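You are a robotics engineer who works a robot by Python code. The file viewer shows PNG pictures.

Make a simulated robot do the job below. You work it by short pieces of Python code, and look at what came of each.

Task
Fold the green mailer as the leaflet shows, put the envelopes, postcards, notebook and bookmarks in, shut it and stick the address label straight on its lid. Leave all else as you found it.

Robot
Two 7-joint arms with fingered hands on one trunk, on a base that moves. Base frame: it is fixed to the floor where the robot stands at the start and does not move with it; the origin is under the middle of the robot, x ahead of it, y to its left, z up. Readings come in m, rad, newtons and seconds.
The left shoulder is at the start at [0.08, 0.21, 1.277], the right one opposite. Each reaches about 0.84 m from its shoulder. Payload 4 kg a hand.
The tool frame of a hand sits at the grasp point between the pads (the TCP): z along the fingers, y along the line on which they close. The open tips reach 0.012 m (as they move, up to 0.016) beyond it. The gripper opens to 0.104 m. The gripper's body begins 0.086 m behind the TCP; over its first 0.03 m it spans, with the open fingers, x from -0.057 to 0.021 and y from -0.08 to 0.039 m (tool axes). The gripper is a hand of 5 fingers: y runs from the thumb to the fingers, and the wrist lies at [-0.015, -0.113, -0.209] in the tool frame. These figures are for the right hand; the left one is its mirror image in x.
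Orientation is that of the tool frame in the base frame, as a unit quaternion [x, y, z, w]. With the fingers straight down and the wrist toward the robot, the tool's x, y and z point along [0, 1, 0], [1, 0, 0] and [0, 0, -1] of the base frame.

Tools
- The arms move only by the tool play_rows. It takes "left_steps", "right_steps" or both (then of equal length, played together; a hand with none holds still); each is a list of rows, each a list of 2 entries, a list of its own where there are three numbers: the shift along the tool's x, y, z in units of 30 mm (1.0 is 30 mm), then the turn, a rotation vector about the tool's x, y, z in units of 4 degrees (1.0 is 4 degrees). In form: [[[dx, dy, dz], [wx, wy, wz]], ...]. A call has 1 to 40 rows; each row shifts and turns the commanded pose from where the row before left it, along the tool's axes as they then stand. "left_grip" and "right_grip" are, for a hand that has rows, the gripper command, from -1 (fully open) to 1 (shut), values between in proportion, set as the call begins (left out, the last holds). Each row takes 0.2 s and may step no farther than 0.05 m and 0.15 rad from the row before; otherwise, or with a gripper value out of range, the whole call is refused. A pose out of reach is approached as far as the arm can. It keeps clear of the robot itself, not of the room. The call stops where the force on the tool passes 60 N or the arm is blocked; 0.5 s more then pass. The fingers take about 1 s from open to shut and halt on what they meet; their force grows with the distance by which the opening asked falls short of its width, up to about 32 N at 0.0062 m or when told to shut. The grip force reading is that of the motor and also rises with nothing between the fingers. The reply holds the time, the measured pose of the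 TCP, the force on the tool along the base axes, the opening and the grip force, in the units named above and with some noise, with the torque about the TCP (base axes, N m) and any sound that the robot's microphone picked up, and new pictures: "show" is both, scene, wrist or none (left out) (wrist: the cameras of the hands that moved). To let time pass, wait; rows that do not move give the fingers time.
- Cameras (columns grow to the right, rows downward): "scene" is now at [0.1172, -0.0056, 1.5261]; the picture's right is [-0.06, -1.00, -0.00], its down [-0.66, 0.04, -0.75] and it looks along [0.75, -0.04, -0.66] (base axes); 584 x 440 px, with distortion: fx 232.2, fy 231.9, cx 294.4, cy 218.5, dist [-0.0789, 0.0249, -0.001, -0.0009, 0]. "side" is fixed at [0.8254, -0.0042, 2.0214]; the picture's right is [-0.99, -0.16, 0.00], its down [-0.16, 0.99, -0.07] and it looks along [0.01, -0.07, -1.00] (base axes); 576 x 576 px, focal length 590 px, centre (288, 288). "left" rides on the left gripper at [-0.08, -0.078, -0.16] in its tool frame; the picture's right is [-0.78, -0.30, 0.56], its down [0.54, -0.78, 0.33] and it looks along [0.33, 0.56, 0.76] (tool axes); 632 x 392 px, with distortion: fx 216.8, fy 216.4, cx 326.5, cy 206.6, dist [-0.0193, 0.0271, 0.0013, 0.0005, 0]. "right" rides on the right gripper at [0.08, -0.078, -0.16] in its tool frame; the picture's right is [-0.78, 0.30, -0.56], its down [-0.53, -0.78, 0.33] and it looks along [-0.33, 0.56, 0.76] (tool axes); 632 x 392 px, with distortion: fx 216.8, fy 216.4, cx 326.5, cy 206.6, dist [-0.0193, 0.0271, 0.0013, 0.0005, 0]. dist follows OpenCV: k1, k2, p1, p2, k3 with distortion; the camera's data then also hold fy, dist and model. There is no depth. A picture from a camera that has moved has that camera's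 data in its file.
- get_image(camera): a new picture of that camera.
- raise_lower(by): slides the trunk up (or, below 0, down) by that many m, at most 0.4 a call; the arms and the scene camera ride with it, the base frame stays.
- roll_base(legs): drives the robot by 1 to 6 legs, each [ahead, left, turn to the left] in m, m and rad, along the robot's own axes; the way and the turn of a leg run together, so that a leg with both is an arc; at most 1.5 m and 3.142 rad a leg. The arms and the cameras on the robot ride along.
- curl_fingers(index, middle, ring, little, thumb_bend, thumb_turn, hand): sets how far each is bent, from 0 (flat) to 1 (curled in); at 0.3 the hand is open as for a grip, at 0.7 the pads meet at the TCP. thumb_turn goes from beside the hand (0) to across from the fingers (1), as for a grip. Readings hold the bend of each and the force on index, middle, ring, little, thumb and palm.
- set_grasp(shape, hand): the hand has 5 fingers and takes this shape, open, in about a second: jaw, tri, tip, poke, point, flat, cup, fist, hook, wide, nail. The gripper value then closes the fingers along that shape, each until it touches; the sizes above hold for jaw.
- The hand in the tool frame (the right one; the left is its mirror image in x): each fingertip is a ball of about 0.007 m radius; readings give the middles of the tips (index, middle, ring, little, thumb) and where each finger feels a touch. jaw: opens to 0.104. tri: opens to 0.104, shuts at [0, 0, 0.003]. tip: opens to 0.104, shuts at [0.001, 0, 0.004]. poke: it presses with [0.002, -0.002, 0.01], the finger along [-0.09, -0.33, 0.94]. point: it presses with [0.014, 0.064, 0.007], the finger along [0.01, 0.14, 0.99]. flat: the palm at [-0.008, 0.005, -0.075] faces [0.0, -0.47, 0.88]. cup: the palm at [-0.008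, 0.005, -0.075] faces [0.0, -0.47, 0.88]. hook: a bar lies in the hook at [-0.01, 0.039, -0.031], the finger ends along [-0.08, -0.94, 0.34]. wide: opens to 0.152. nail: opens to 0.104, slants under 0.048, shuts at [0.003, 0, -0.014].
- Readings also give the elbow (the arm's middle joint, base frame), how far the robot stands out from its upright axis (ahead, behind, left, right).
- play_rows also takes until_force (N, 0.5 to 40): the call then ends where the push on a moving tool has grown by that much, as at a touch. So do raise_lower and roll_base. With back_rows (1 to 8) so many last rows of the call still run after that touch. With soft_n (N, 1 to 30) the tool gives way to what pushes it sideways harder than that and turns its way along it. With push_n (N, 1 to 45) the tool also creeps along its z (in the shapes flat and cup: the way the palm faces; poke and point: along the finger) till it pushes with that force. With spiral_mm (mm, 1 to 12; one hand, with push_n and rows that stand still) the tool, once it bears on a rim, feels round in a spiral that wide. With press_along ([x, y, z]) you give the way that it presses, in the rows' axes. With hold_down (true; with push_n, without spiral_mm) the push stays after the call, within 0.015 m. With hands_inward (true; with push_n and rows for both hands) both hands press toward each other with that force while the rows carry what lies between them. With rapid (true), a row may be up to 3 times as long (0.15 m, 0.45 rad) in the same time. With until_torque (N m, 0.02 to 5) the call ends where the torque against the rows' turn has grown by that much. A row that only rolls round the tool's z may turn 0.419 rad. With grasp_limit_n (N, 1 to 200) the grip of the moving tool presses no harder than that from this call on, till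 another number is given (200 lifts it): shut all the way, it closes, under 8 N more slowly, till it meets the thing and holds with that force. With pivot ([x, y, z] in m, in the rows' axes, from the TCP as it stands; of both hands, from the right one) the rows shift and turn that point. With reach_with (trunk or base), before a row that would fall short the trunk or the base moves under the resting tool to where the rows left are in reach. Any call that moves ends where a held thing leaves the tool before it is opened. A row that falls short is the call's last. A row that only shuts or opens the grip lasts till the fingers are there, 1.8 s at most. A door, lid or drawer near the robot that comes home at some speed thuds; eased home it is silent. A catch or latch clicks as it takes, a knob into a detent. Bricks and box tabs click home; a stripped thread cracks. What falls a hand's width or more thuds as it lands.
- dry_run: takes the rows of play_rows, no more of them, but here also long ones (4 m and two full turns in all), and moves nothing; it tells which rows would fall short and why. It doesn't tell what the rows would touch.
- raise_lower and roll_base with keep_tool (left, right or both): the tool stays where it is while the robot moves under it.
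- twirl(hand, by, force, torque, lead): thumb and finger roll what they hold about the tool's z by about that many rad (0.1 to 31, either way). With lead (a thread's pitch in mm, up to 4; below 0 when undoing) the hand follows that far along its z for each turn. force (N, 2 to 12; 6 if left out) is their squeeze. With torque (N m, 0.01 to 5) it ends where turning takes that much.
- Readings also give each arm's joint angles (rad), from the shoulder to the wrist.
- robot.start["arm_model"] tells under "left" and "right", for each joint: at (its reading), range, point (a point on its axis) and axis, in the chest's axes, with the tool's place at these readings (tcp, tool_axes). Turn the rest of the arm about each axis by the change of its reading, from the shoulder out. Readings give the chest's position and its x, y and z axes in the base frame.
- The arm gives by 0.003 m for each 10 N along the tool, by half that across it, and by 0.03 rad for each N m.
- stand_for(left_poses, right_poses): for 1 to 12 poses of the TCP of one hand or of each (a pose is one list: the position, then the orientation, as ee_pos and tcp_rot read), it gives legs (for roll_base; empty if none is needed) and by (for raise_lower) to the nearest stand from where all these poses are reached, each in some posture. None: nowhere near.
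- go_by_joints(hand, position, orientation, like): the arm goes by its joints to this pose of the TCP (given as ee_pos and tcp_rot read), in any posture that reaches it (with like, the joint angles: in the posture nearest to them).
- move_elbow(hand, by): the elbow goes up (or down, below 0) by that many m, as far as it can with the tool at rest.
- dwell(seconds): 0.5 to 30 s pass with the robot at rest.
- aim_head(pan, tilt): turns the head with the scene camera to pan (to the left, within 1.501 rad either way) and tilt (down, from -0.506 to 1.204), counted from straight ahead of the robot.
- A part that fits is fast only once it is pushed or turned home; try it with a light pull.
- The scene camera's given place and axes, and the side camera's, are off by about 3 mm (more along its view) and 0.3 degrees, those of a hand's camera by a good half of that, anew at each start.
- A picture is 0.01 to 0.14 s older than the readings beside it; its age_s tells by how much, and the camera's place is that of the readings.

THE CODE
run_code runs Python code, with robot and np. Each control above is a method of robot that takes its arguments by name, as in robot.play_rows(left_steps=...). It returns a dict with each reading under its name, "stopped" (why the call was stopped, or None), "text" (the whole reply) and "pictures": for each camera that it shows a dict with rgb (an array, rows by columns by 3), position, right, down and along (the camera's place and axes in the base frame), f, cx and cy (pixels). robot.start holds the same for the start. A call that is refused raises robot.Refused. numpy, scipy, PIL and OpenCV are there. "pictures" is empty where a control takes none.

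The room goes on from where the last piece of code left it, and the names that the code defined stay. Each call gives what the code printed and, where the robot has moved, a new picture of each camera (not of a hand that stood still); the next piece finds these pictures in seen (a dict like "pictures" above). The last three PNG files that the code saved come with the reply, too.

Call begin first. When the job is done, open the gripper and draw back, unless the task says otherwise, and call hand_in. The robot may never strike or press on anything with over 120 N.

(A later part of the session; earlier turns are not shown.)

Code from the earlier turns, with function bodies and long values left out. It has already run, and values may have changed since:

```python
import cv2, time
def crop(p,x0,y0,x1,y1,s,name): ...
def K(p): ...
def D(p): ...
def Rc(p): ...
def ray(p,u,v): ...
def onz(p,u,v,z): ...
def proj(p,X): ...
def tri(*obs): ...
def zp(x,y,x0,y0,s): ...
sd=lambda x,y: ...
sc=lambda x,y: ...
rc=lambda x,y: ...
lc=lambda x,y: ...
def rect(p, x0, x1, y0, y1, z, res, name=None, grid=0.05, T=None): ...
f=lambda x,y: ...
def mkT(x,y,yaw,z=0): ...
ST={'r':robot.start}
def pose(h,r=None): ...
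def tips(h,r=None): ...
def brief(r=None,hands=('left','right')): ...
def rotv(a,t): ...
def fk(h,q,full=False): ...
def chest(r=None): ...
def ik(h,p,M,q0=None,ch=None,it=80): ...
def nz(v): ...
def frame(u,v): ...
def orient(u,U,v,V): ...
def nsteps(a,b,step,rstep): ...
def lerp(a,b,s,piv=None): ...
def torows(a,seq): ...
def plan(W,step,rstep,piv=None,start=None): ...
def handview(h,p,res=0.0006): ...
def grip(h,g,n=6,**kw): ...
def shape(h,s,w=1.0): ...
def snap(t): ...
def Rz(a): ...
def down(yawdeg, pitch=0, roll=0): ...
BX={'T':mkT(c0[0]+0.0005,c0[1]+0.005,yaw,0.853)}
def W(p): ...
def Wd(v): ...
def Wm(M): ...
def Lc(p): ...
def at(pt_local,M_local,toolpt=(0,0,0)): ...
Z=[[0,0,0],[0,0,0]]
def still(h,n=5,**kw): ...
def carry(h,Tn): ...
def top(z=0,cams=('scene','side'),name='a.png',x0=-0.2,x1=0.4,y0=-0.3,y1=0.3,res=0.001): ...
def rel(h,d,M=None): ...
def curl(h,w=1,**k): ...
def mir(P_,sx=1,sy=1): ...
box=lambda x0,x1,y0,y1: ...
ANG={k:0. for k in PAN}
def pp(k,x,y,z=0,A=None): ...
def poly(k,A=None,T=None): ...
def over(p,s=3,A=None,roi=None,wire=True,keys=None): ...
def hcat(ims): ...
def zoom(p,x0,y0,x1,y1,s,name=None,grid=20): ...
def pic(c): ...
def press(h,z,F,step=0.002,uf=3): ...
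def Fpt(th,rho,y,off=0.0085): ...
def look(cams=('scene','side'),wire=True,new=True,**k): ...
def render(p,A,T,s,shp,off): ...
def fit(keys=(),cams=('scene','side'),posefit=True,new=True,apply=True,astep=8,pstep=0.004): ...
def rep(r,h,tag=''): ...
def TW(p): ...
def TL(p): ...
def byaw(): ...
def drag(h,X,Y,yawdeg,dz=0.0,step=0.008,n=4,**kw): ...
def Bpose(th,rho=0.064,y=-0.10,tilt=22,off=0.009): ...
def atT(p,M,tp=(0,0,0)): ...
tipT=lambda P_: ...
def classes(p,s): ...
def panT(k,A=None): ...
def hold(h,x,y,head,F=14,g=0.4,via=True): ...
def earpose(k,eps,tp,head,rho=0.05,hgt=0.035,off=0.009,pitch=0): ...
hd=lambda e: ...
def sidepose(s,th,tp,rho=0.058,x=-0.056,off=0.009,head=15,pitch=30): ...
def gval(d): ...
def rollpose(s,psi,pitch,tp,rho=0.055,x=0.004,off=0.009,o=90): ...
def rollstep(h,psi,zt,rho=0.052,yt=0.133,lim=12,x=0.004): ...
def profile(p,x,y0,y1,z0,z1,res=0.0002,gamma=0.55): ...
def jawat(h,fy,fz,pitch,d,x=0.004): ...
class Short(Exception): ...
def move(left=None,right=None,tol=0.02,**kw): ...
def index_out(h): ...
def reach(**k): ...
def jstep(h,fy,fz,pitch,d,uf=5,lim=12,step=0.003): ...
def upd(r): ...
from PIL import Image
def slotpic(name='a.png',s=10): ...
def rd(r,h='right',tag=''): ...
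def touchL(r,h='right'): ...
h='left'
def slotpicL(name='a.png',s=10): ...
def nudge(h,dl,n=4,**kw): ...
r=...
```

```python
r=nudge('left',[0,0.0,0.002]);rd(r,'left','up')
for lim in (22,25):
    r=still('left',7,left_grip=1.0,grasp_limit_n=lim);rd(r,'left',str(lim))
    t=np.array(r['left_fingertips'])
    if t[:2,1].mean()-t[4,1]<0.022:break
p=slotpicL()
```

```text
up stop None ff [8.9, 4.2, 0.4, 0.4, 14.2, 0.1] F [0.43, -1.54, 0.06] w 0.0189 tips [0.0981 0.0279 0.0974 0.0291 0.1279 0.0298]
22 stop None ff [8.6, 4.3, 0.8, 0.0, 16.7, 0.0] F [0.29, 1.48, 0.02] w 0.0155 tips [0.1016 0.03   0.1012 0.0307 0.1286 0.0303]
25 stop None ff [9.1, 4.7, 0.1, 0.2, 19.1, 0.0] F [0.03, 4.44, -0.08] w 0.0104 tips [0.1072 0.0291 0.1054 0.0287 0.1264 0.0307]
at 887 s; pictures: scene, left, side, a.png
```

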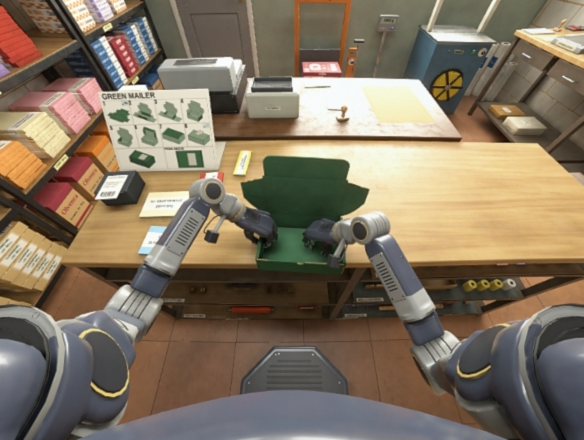

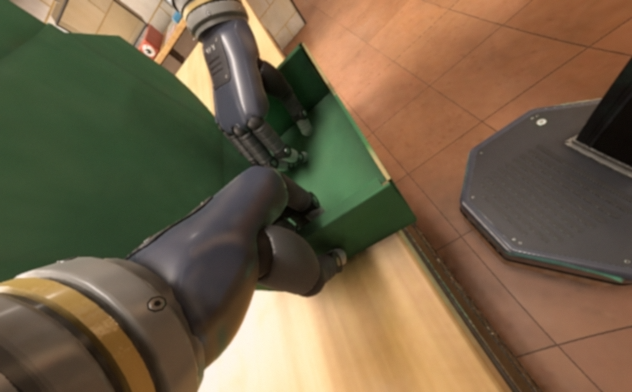

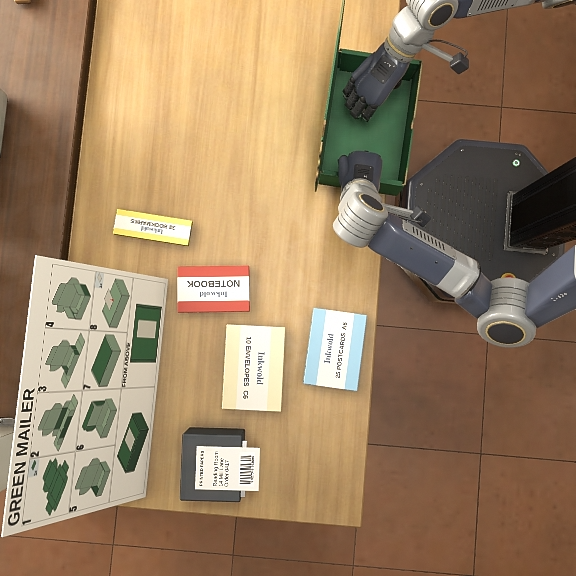

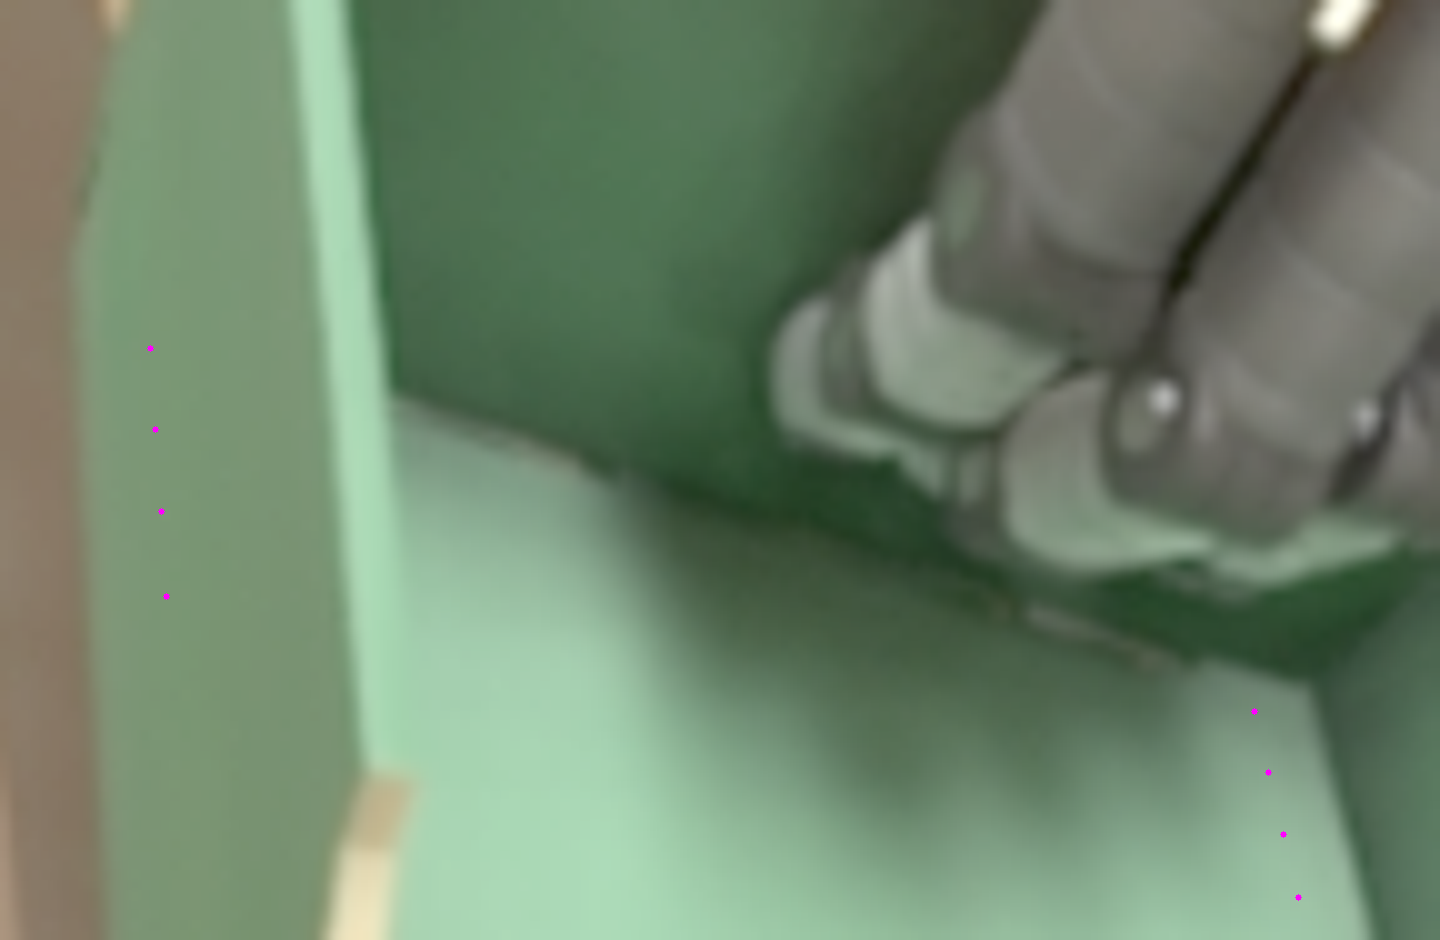

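```python
r=nudge('left',[0,0.003,0.0]);rd(r,'left','out')
r=nudge('left',[0,0.002,-0.002]);rd(r,'left','out')
p,M=pose('left');dnL=list(map(float,M.T@[0,0,-1]))
r=still('left',8,push_n=10,press_along=dnL);rd(r,'left','push10')
p=slotpicL()
```

```text
out stop None ff [10.2, 6.1, 0.3, 1.4, 18.0, 0.0] F [-0.35, 0.79, -0.05] w 0.0095 tips [0.1058 0.029  0.1043 0.029  0.1244 0.0308]
out stop None ff [10.9, 6.2, 2.0, 2.2, 17.7, 0.1] F [-0.04, -3.13, -0.21] w 0.0091 tips [0.1075 0.0276 0.106  0.0276 0.1261 0.0294]
push10 stop None ff [10.9, 6.0, 2.4, 2.3, 20.3, 0.0] F [-1.9, -1.88, 9.03] w 0.0088 tips [0.1085 0.0257 0.1061 0.0262 0.1257 0.0273]
at 892 s; pictures: scene, side, a.png
```

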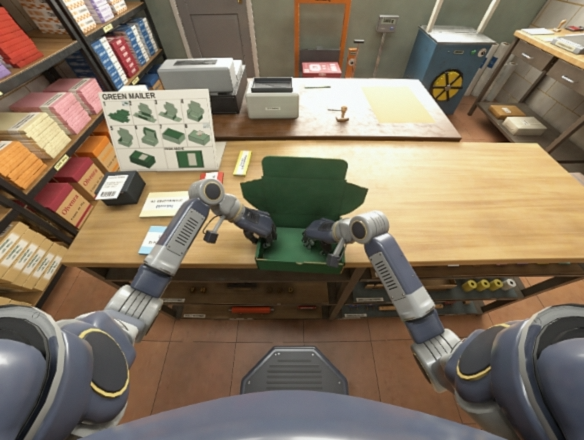

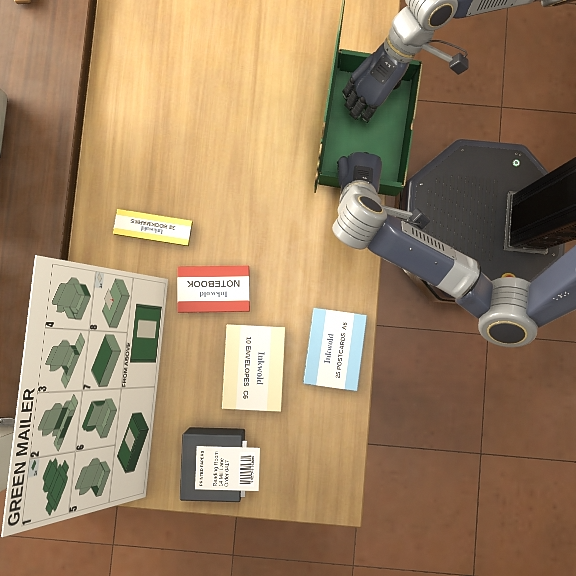

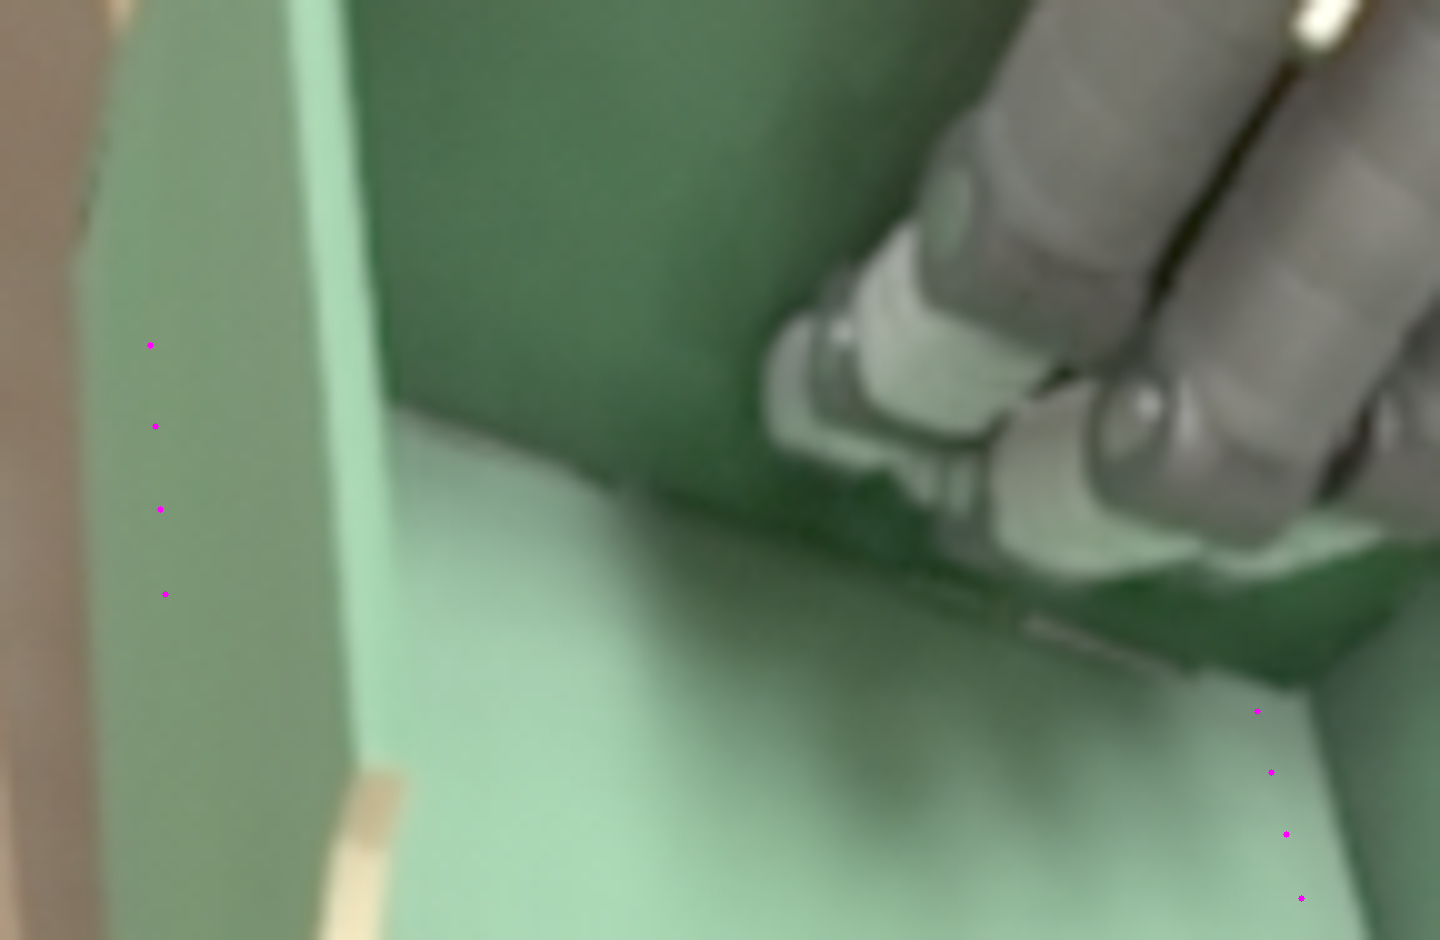

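```python
r=still('left',8,push_n=17,press_along=dnL);rd(r,'left','push17')
p=slotpicL('b.png')
if 'click' not in r['text']:
    r=still('left',6,push_n=12,press_along=dnL,grasp_limit_n=14);rd(r,'left','lim14')
p=slotpicL()
```

```text
SOUND heard: click, click
push17 stop None ff [11.9, 5.7, 2.7, 3.2, 22.2, 0.1] F [-3.12, -1.13, 15.83] w 0.009 tips [0.1078 0.0246 0.1063 0.0257 0.1259 0.0266]
at 894 s; pictures: scene, side, b.png, a.png
```

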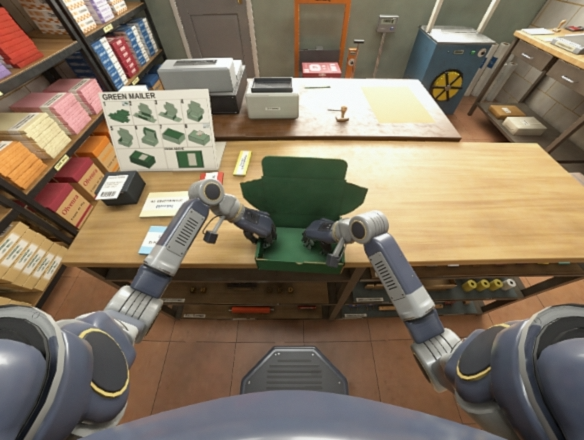

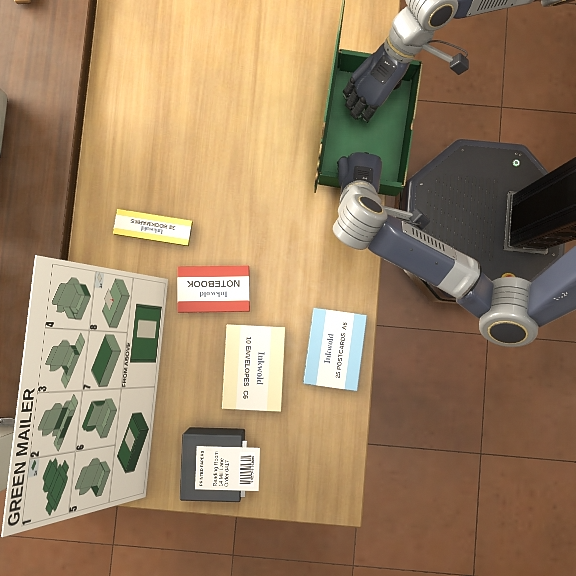

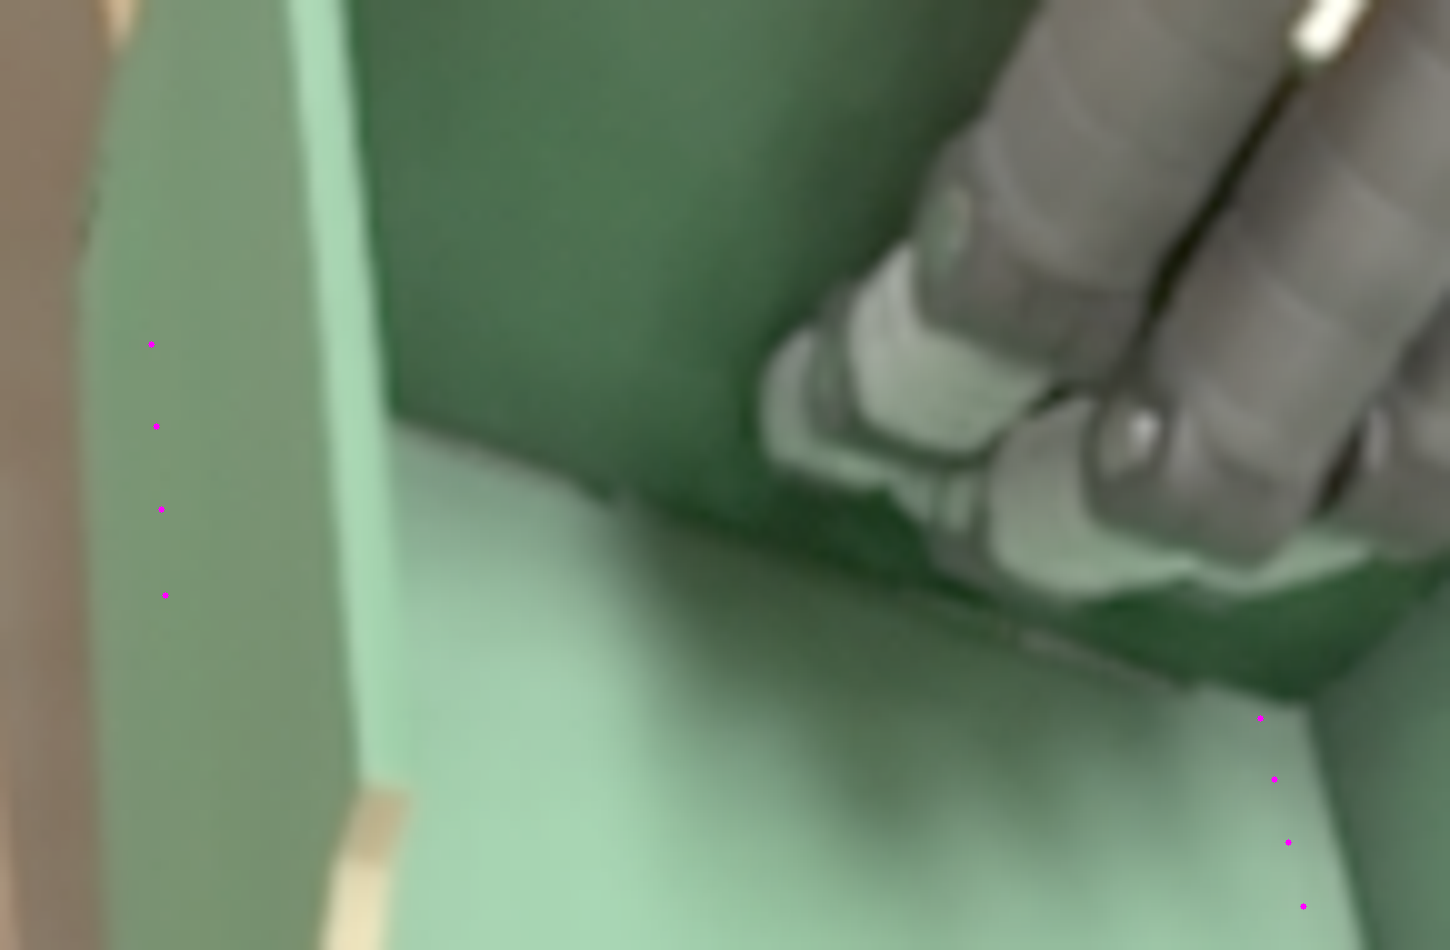

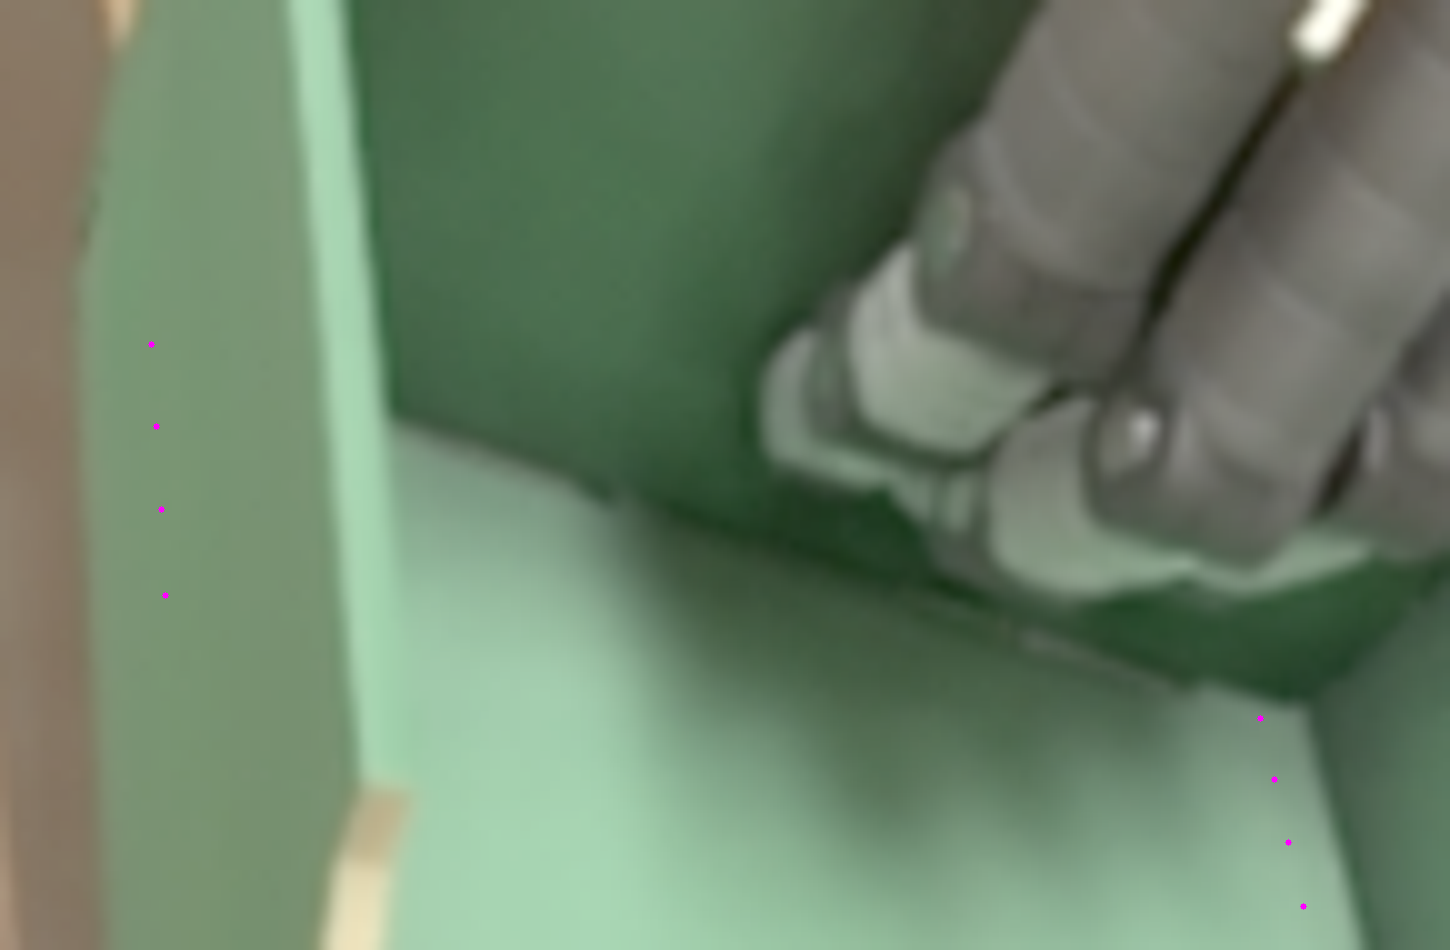

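```python
ANG.update(oL=90,sL=90,iL=90,eFL=90,eBL=90,F=90,B=90)
T=BX['T'].copy();T[:3,3]-=T[:3,1]*0.0025;BX['T']=T
for i in range(4):
    Fz=ST['r'].get('left_mean force',ST['r']['left_ft_force'])[2]
    if Fz<1.5:break
    r=nudge('left',[0,0,float(np.clip(Fz*0.00035,0.001,0.004))]);rd(r,'left','unload')
r=move(right=[rel('right',[0,0,0.03]),at([-0.02,-0.06,0.125],down(55)),at([-0.06,-0.22,0.16],down(55))],step=0.02)
print(TL(BX['T'][:3,3]),byaw(),ST['r']['left_ft_force'])
c=TL(BX['T'][:3,3])
r=drag('left',0.108,c[1],4.06,hold=3);rd(r,'left','drag')
r=move(left=rel('left',[0,0,0.0]),hold=5,left_grip=gval(0.05))
r=move(left=[rel('left',[0,0,0.08]),at([-0.06,0.22,0.17],down(-60))],step=0.015)
fit(('lid',),posefit=True,astep=3)
look(('scene','side','left','right'),wire=True)
```

```text
unload stop None ff [13.7, 5.8, 2.0, 2.3, 23.1, 0.0] F [-0.07, -1.16, 9.83] w 0.0082 tips [0.1096 0.0263 0.1099 0.0266 0.1282 0.0281]
unload stop None ff [13.4, 6.1, 2.0, 2.3, 21.5, 0.0] F [0.32, -1.71, 3.66] w 0.0082 tips [0.1096 0.0267 0.1099 0.027  0.1275 0.0275]
unload stop None ff [12.5, 6.8, 2.1, 2.9, 21.9, 0.0] F [-1.27, -2.31, 2.01] w 0.0095 tips [0.1105 0.0257 0.1096 0.0261 0.1279 0.0283]
unload stop None ff [11.3, 6.2, 2.7, 2.4, 19.8, 0.0] F [-0.67, -2.74, 1.05] w 0.0086 tips [0.1101 0.0265 0.109  0.026  0.128  0.0286]
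  err right [ 0.0017 -0.0004 -0.0059] 0.008
[0.0518 0.0018 0.002 ] 0.20281653651882645 [0.1, -0.5, 0.8]
drag stop None ff [12.7, 5.2, 2.7, 0.8, 22.1, 0.1] F [-0.86, -0.13, 1.92] w 0.008 tips [0.1104 0.0255 0.1116 0.0266 0.1304 0.0256]
   SOUND heard: click, click
  err left [ 0.0011 -0.0012 -0.0028] 0.005
fit d [0.0056 0.0006] yaw 6.35 {'lid': -2.4} cost 10492
at 911 s; pictures: scene, right, left, side, a.png, b.png
```

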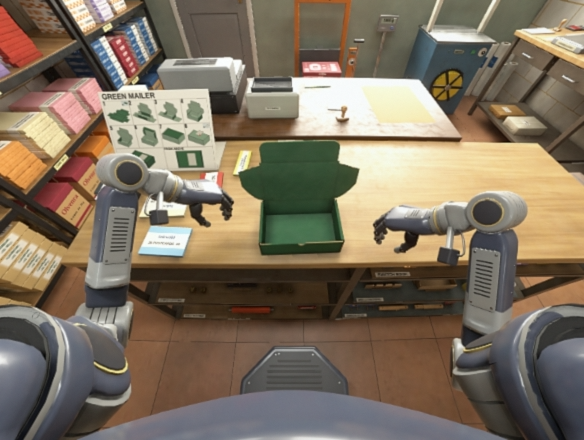

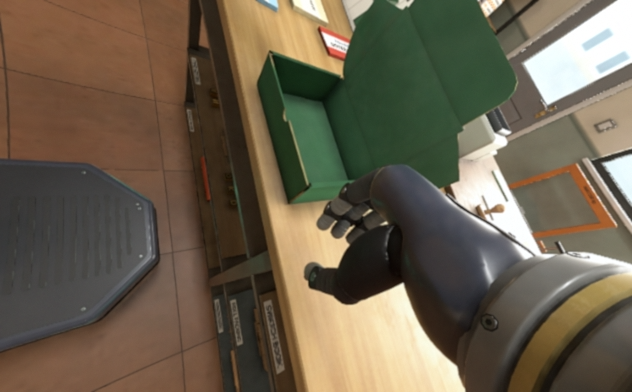

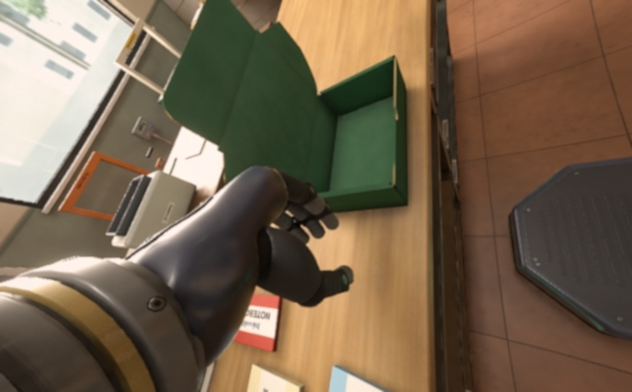

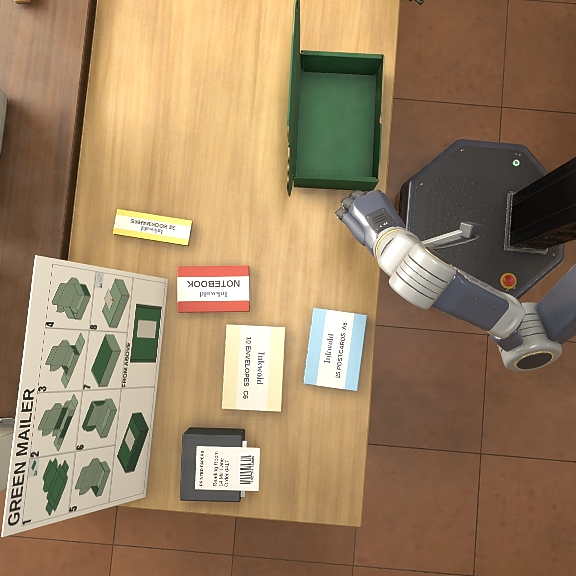

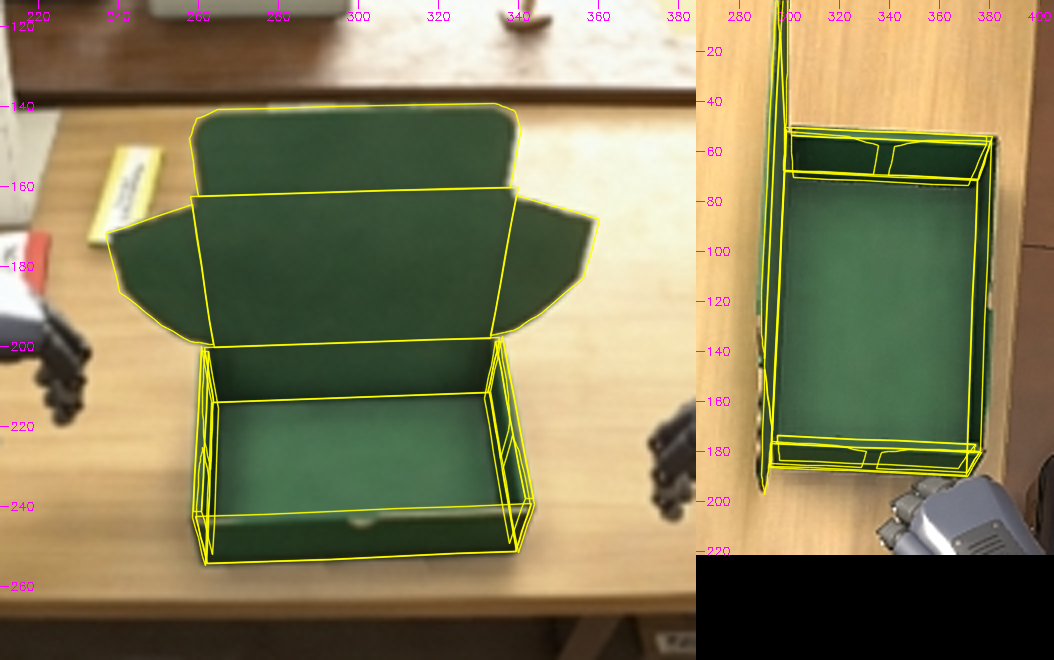

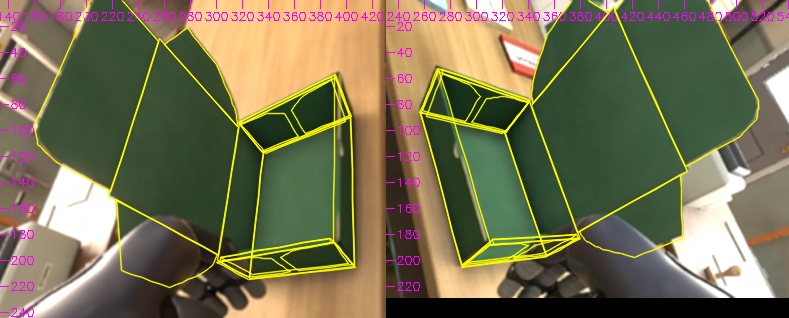

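```python
shape('left','poke',0.2);shape('right','poke',1.0)
PK={'left':np.array([-0.002,-0.002,0.01]),'right':np.array([0.002,-0.002,0.01])}
print(ST['r']['left_fingertips'],ST['r']['right_fingertips'])
def pk(h,z,y=0.1165,x=0.0):
    sy=1 if h=='left' else -1
    return at([x,sy*y,z],down(-sy*75,12),np.array(ST['r'][h+'_fingertips'][0]))
r=move(left=[pk('left',0.15,0.15),pk('left',0.094)],right=[pk('right',0.15,0.15),pk('right',0.094)],hold=2)
print(Lc(tips('left')),Lc(tips('right')))
look(('scene','side','left','right'),wire=True)
```

```text
Traceback (most recent call last):
  File "code94", line 1, in <module>
    shape('left','poke',0.2);shape('right','poke',1.0)
    ~~~~~^^^^^^^^^^^^^^^^^^^
  File "code9", line 11, in shape
    if w: r=upd(robot.dwell(seconds=w))
                ~~~~~~~~~~~^^^^^^^^^^^
Refused: 0.2 is not a number from 0.5 to 30
at 913 s; pictures: scene, left, side
```

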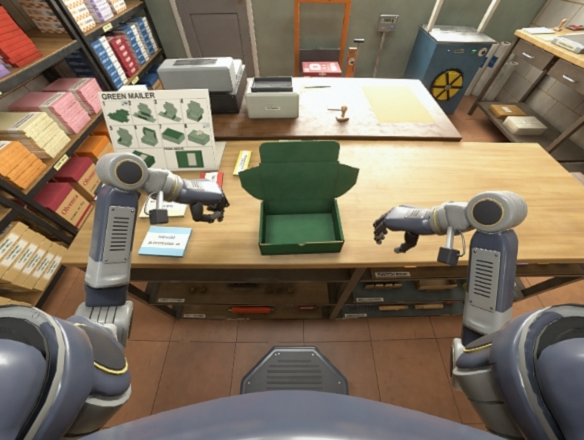

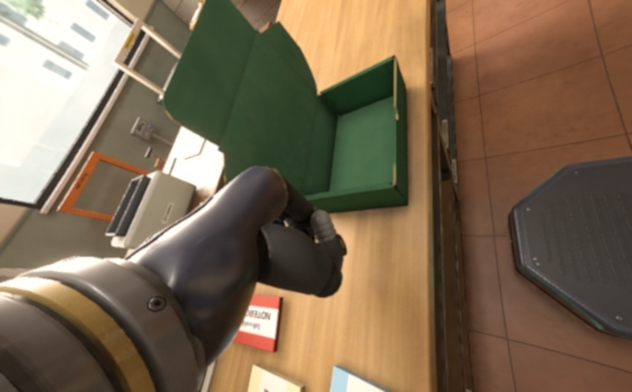

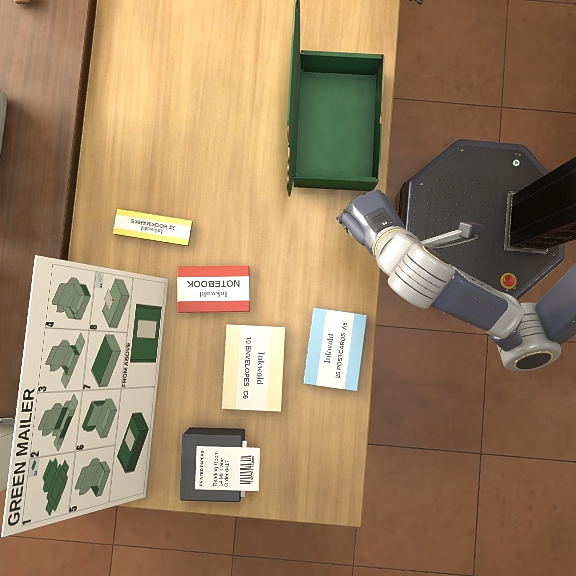

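```python
shape('right','poke',1.0)
print(ST['r']['left_fingertips'],ST['r']['right_fingertips'])
PK={h:np.array(ST['r'][h+'_fingertips'][0]) for h in ('left','right')}
def pk(h,z,y=0.1165,x=0.0):
    sy=1 if h=='left' else -1
    return at([x,sy*y,z],down(-sy*70,8),PK[h])
r=move(left=[pk('left',0.15,0.15,-0.02),pk('left',0.094)],right=[pk('right',0.15,0.15,-0.02),pk('right',0.094)],hold=2)
print(Lc(tips('left')),Lc(tips('right')))
look(('scene','side','left','right'),wire=True)
```

```text
[[-0.0016, 0.0, 0.0033], [0.0087, -0.0038, -0.0471], [0.0249, -0.0069, -0.0546], [0.037, -0.0076, -0.0615], [-0.0062, -0.0035, -0.0406]] [[0.0021, 0.0003, 0.0028], [-0.0093, -0.0038, -0.0464], [-0.0258, -0.0068, -0.0551], [-0.0367, -0.0097, -0.0623], [0.0058, -0.0034, -0.0411]]
  err left [-0.0017 -0.0015  0.0024] 0.004
[[-0.0019  0.1152  0.0964]
 [ 0.004   0.1287  0.1459]
 [ 0.0178  0.138   0.1529]
 [ 0.0286  0.1437  0.1597]
 [-0.0096  0.1225  0.1394]] [[-0.0017 -0.1162  0.0924]
 [ 0.0056 -0.1312  0.1414]
 [ 0.0196 -0.1409  0.1496]
 [ 0.0285 -0.1483  0.1562]
 [-0.0082 -0.1249  0.1363]]
at 918 s; pictures: scene, right, left, side, a.png, b.png
```

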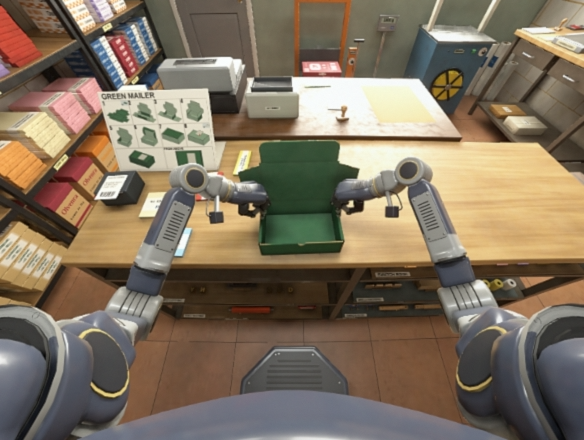

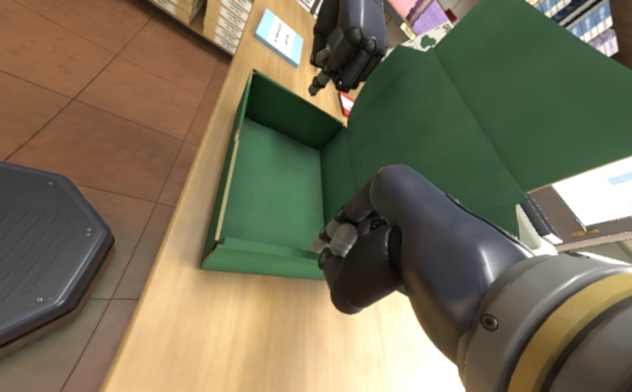

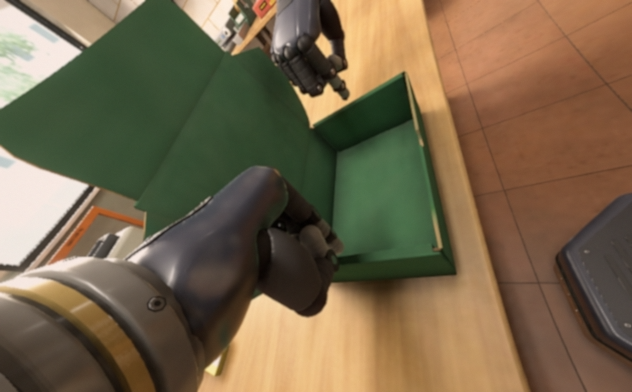

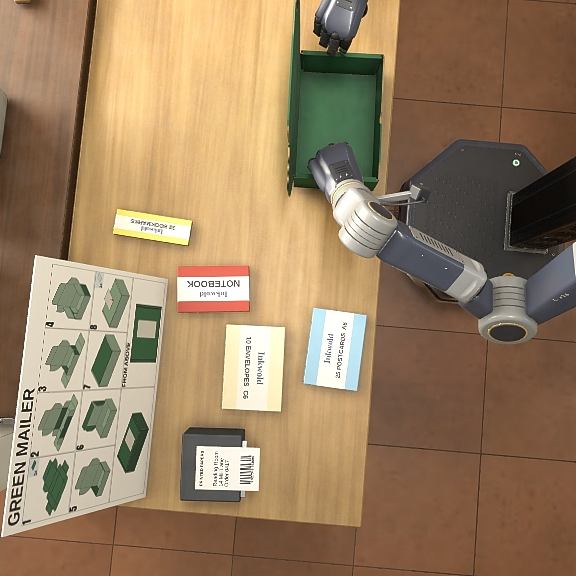

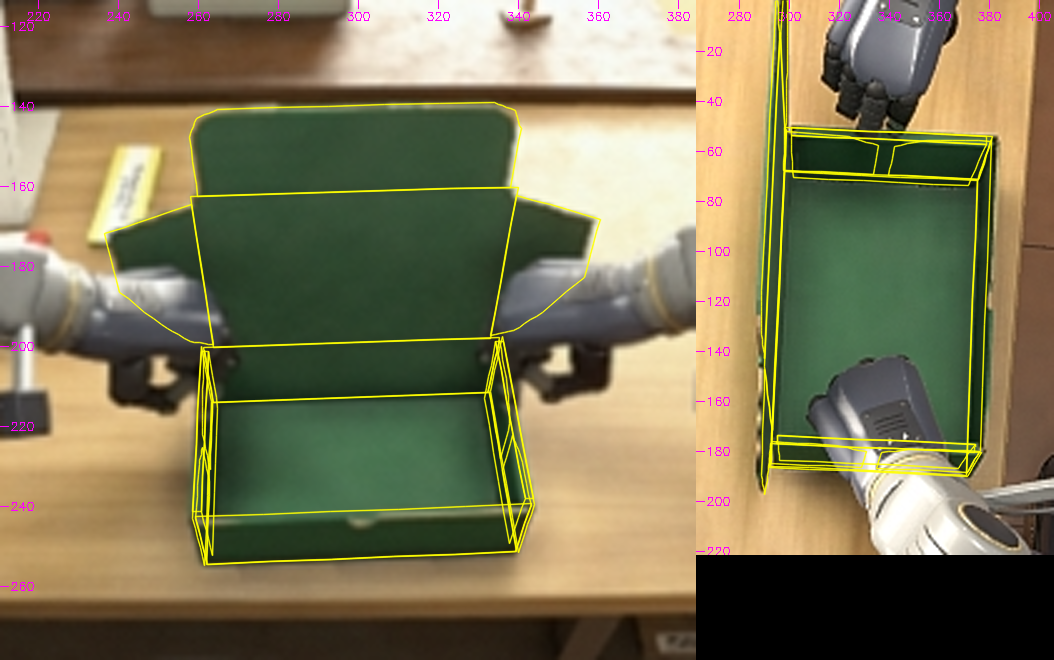

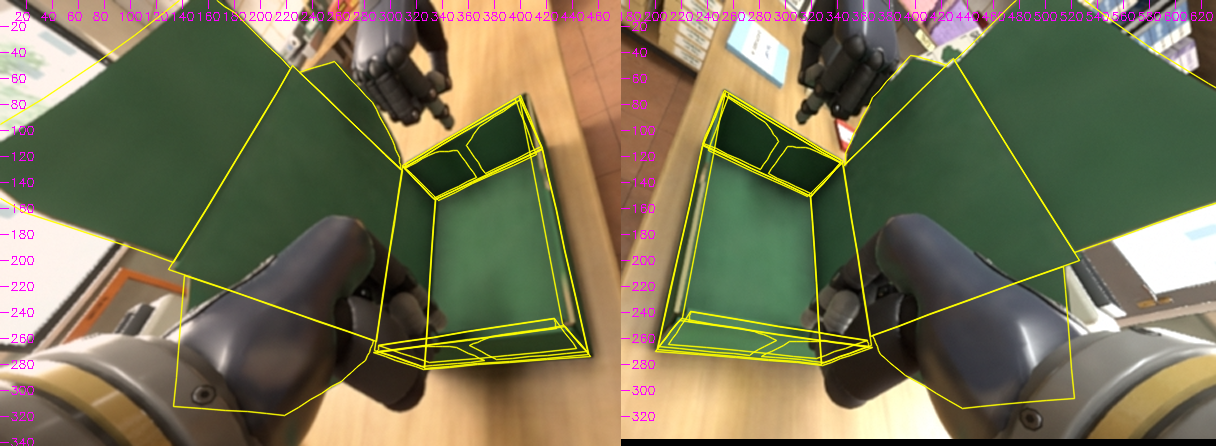

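```python
for h in ('left','right'):
    r=move(**{h:pk(h,0.078)},step=0.002,until_force=2)
    r=still(h,3);print(h,'touch',r[h+'_mean force'],touchL(r,h)[0],Lc(tips(h))[0])
    p,M=pose(h);dn=list(map(float,M.T@[0,0,-1]))
    for F in (10,20):
        r=still(h,8,push_n=F,press_along=dn);print(h,F,r[h+'_mean force'],touchL(r,h)[0],Lc(tips(h))[0],r[h+'_fingertips'][0])
    r=still(h,8,push_n=2,press_along=dn);print(h,2,r[h+'_mean force'],touchL(r,h)[0],Lc(tips(h))[0])
    r=move(**{h:rel(h,[0,0,0.03])},step=0.01)
look(('left','right'),wire=False)
```

```text
STOP stopped in row 10 (left hand): the force on the tool changed by as much as was asked; the commanded pose now lies on the row's line, as far along as the tool got
Traceback (most recent call last):
  File "code96", line 3, in <module>
    r=still(h,3);print(h,'touch',r[h+'_mean force'],touchL(r,h)[0],Lc(tips(h))[0])
                                                    ~~~~~~^^^^^
  File "code77", line 2, in touchL
    l=[l for l in r['text'].split('\n') if l.startswith(h+'_touch')][0].split(':',1)[1].replace(' -,',' None,').replace('[-,','[None,').replace(', -]',', None]').replace(' -,',' None,')
      ~~~~~~~~~~~~~~~~~~~~~~~~~~~~~~~~~~~~~~~~~~~~~~~~~~~~~~~~~~~~~~^^^
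IndexError: list index out of range
at 922 s; pictures: scene, left, side
```

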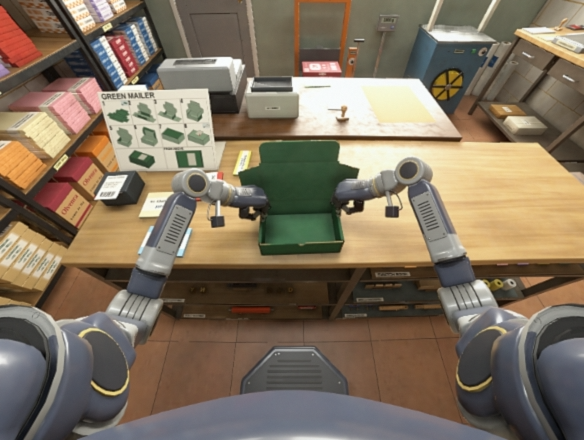

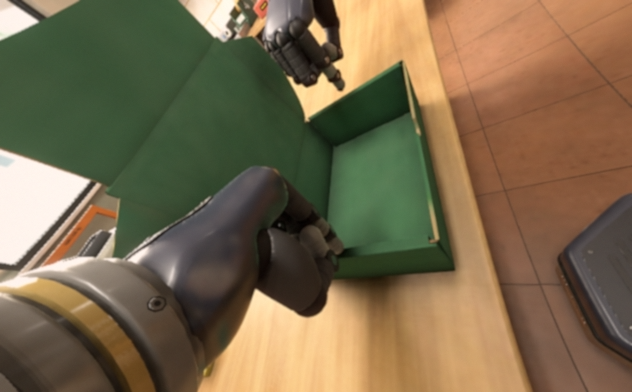

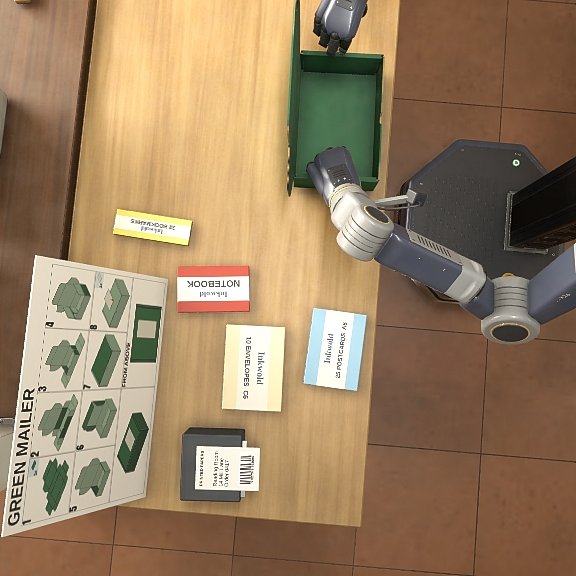

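```python
def touchL(r,h='right'):
    ls=[l for l in r['text'].split('\n') if l.startswith(h+'_touch')]
    if not ls: return [None]*5
    import re
    T=eval(re.sub(r'-(?=[,\]])','None',ls[0].split(':',1)[1]));p,M=pose(h,r)
    return [None if t is None else np.round(Lc(M@np.array(t)+p),4).tolist() for t in T]
print(Lc(tips('left'))[0],ST['r']['left_mean force'])
for h in ('left','right'):
    if h=='right': r=move(**{h:pk(h,0.083)},step=0.002,until_force=2)
    p,M=pose(h);dn=list(map(float,M.T@[0,0,-1]))
    for F in (3,10,20,3):
        r=still(h,8,push_n=F,press_along=dn);print(h,F,r[h+'_mean force'],touchL(r,h)[0],Lc(tips(h))[0])
        if Lc(tips(h))[0][2]<0.077: print('slipped');break
    r=move(**{h:rel(h,[0,0,0.03])},step=0.01)
look(('left','right'),wire=False)
```

```text
[0.0016 0.1133 0.0796] [-0.19, -0.09, 1.72]
left 3 [-0.01, -0.69, 0.64] None [0.0004 0.1164 0.0749]
slipped
right 3 [-0.17, 0.16, 2.07] [-0.0016, -0.1096, 0.0744] [-0.0006 -0.1162  0.0815]
right 10 [-0.79, -0.64, 9.54] [-0.0018, -0.1082, 0.0752] [-0.001  -0.1134  0.082 ]
right 20 [-1.79, -0.03, 18.47] [-0.0023, -0.109, 0.0746] [-0.0001 -0.1142  0.0824]
right 3 [-0.62, -0.39, 5.04] [-0.0002, -0.1063, 0.0733] [ 0.0004 -0.1124  0.0821]
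at 936 s; pictures: scene, right, left, side, b.png
```

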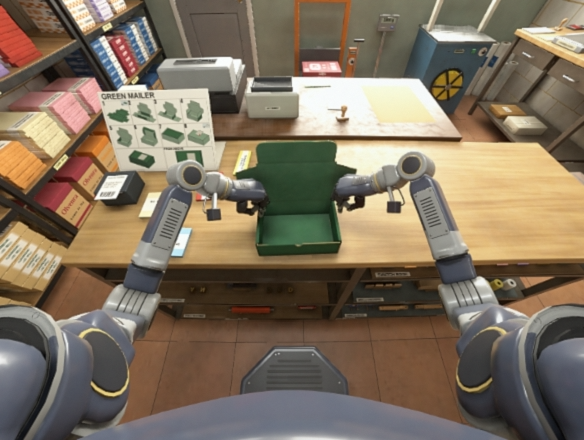

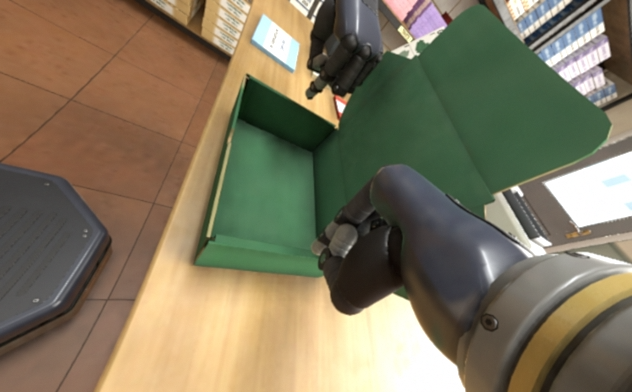

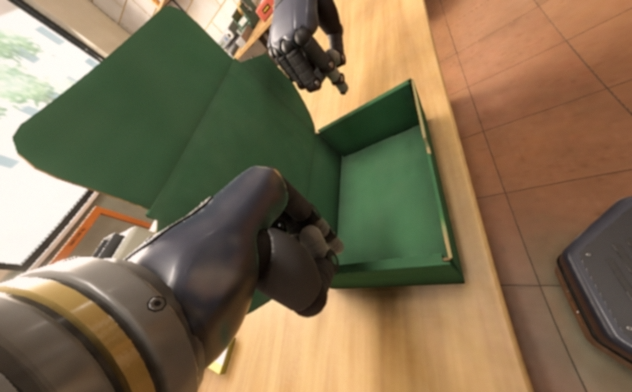

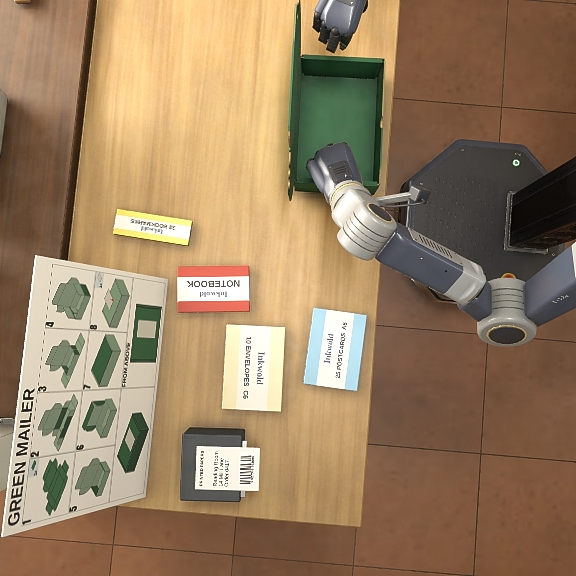

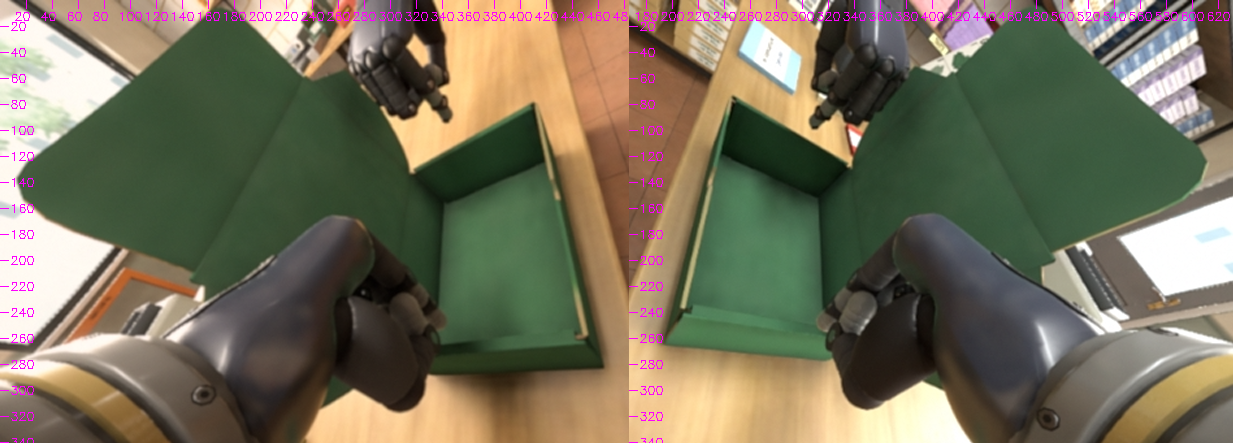

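```python
r=move(right=at([-0.06,-0.22,0.16],down(55)))
fit(('lid',),posefit=True,astep=3)
h='left'
r=move(left=pk(h,0.090,y=0.1215),hold=2)
r=move(left=pk(h,0.083,y=0.1215),step=0.002,until_force=2)
p,M=pose(h);dn=list(map(float,M.T@[0,0,-1]))
for F in (3,10,20,3):
    r=still(h,8,push_n=F,press_along=dn);print(h,F,r[h+'_mean force'],touchL(r,h)[0],Lc(tips(h))[0])
    if Lc(tips(h))[0][2]<0.077: print('slipped');break
r=move(left=[rel(h,[0,0,0.03]),at([-0.06,0.22,0.17],down(-50))],step=0.015)
shape('left','wide',0.5);shape('right','jaw',0.5)
fit(('lid','F'),posefit=True,astep=3)
look(('scene','side','left','right'))
```

```text
fit d [-0.0015  0.0087] yaw 6.64 {'lid': -2.4} cost 13158
left 3 [-0.52, -0.07, 2.19] [0.0009, 0.1147, 0.0756] [0.0001 0.119  0.0834]
left 10 [1.52, -1.63, 8.37] [-0.0049, 0.1236, 0.0746] [-0.0048  0.127   0.0816]
left 20 [-5.47, 0.71, 19.16] [-0.0026, 0.1221, 0.0749] [-0.005   0.1253  0.0808]
left 3 [-0.1, -0.2, 0.86] [-0.0003, 0.1281, 0.0693] [-0.0013  0.1213  0.068 ]
slipped
fit d [-0.004   0.0131] yaw 7.5 {'lid': -2.0, 'F': 86.6} cost 9181
at 956 s; pictures: scene, right, left, side, a.png, b.png
```

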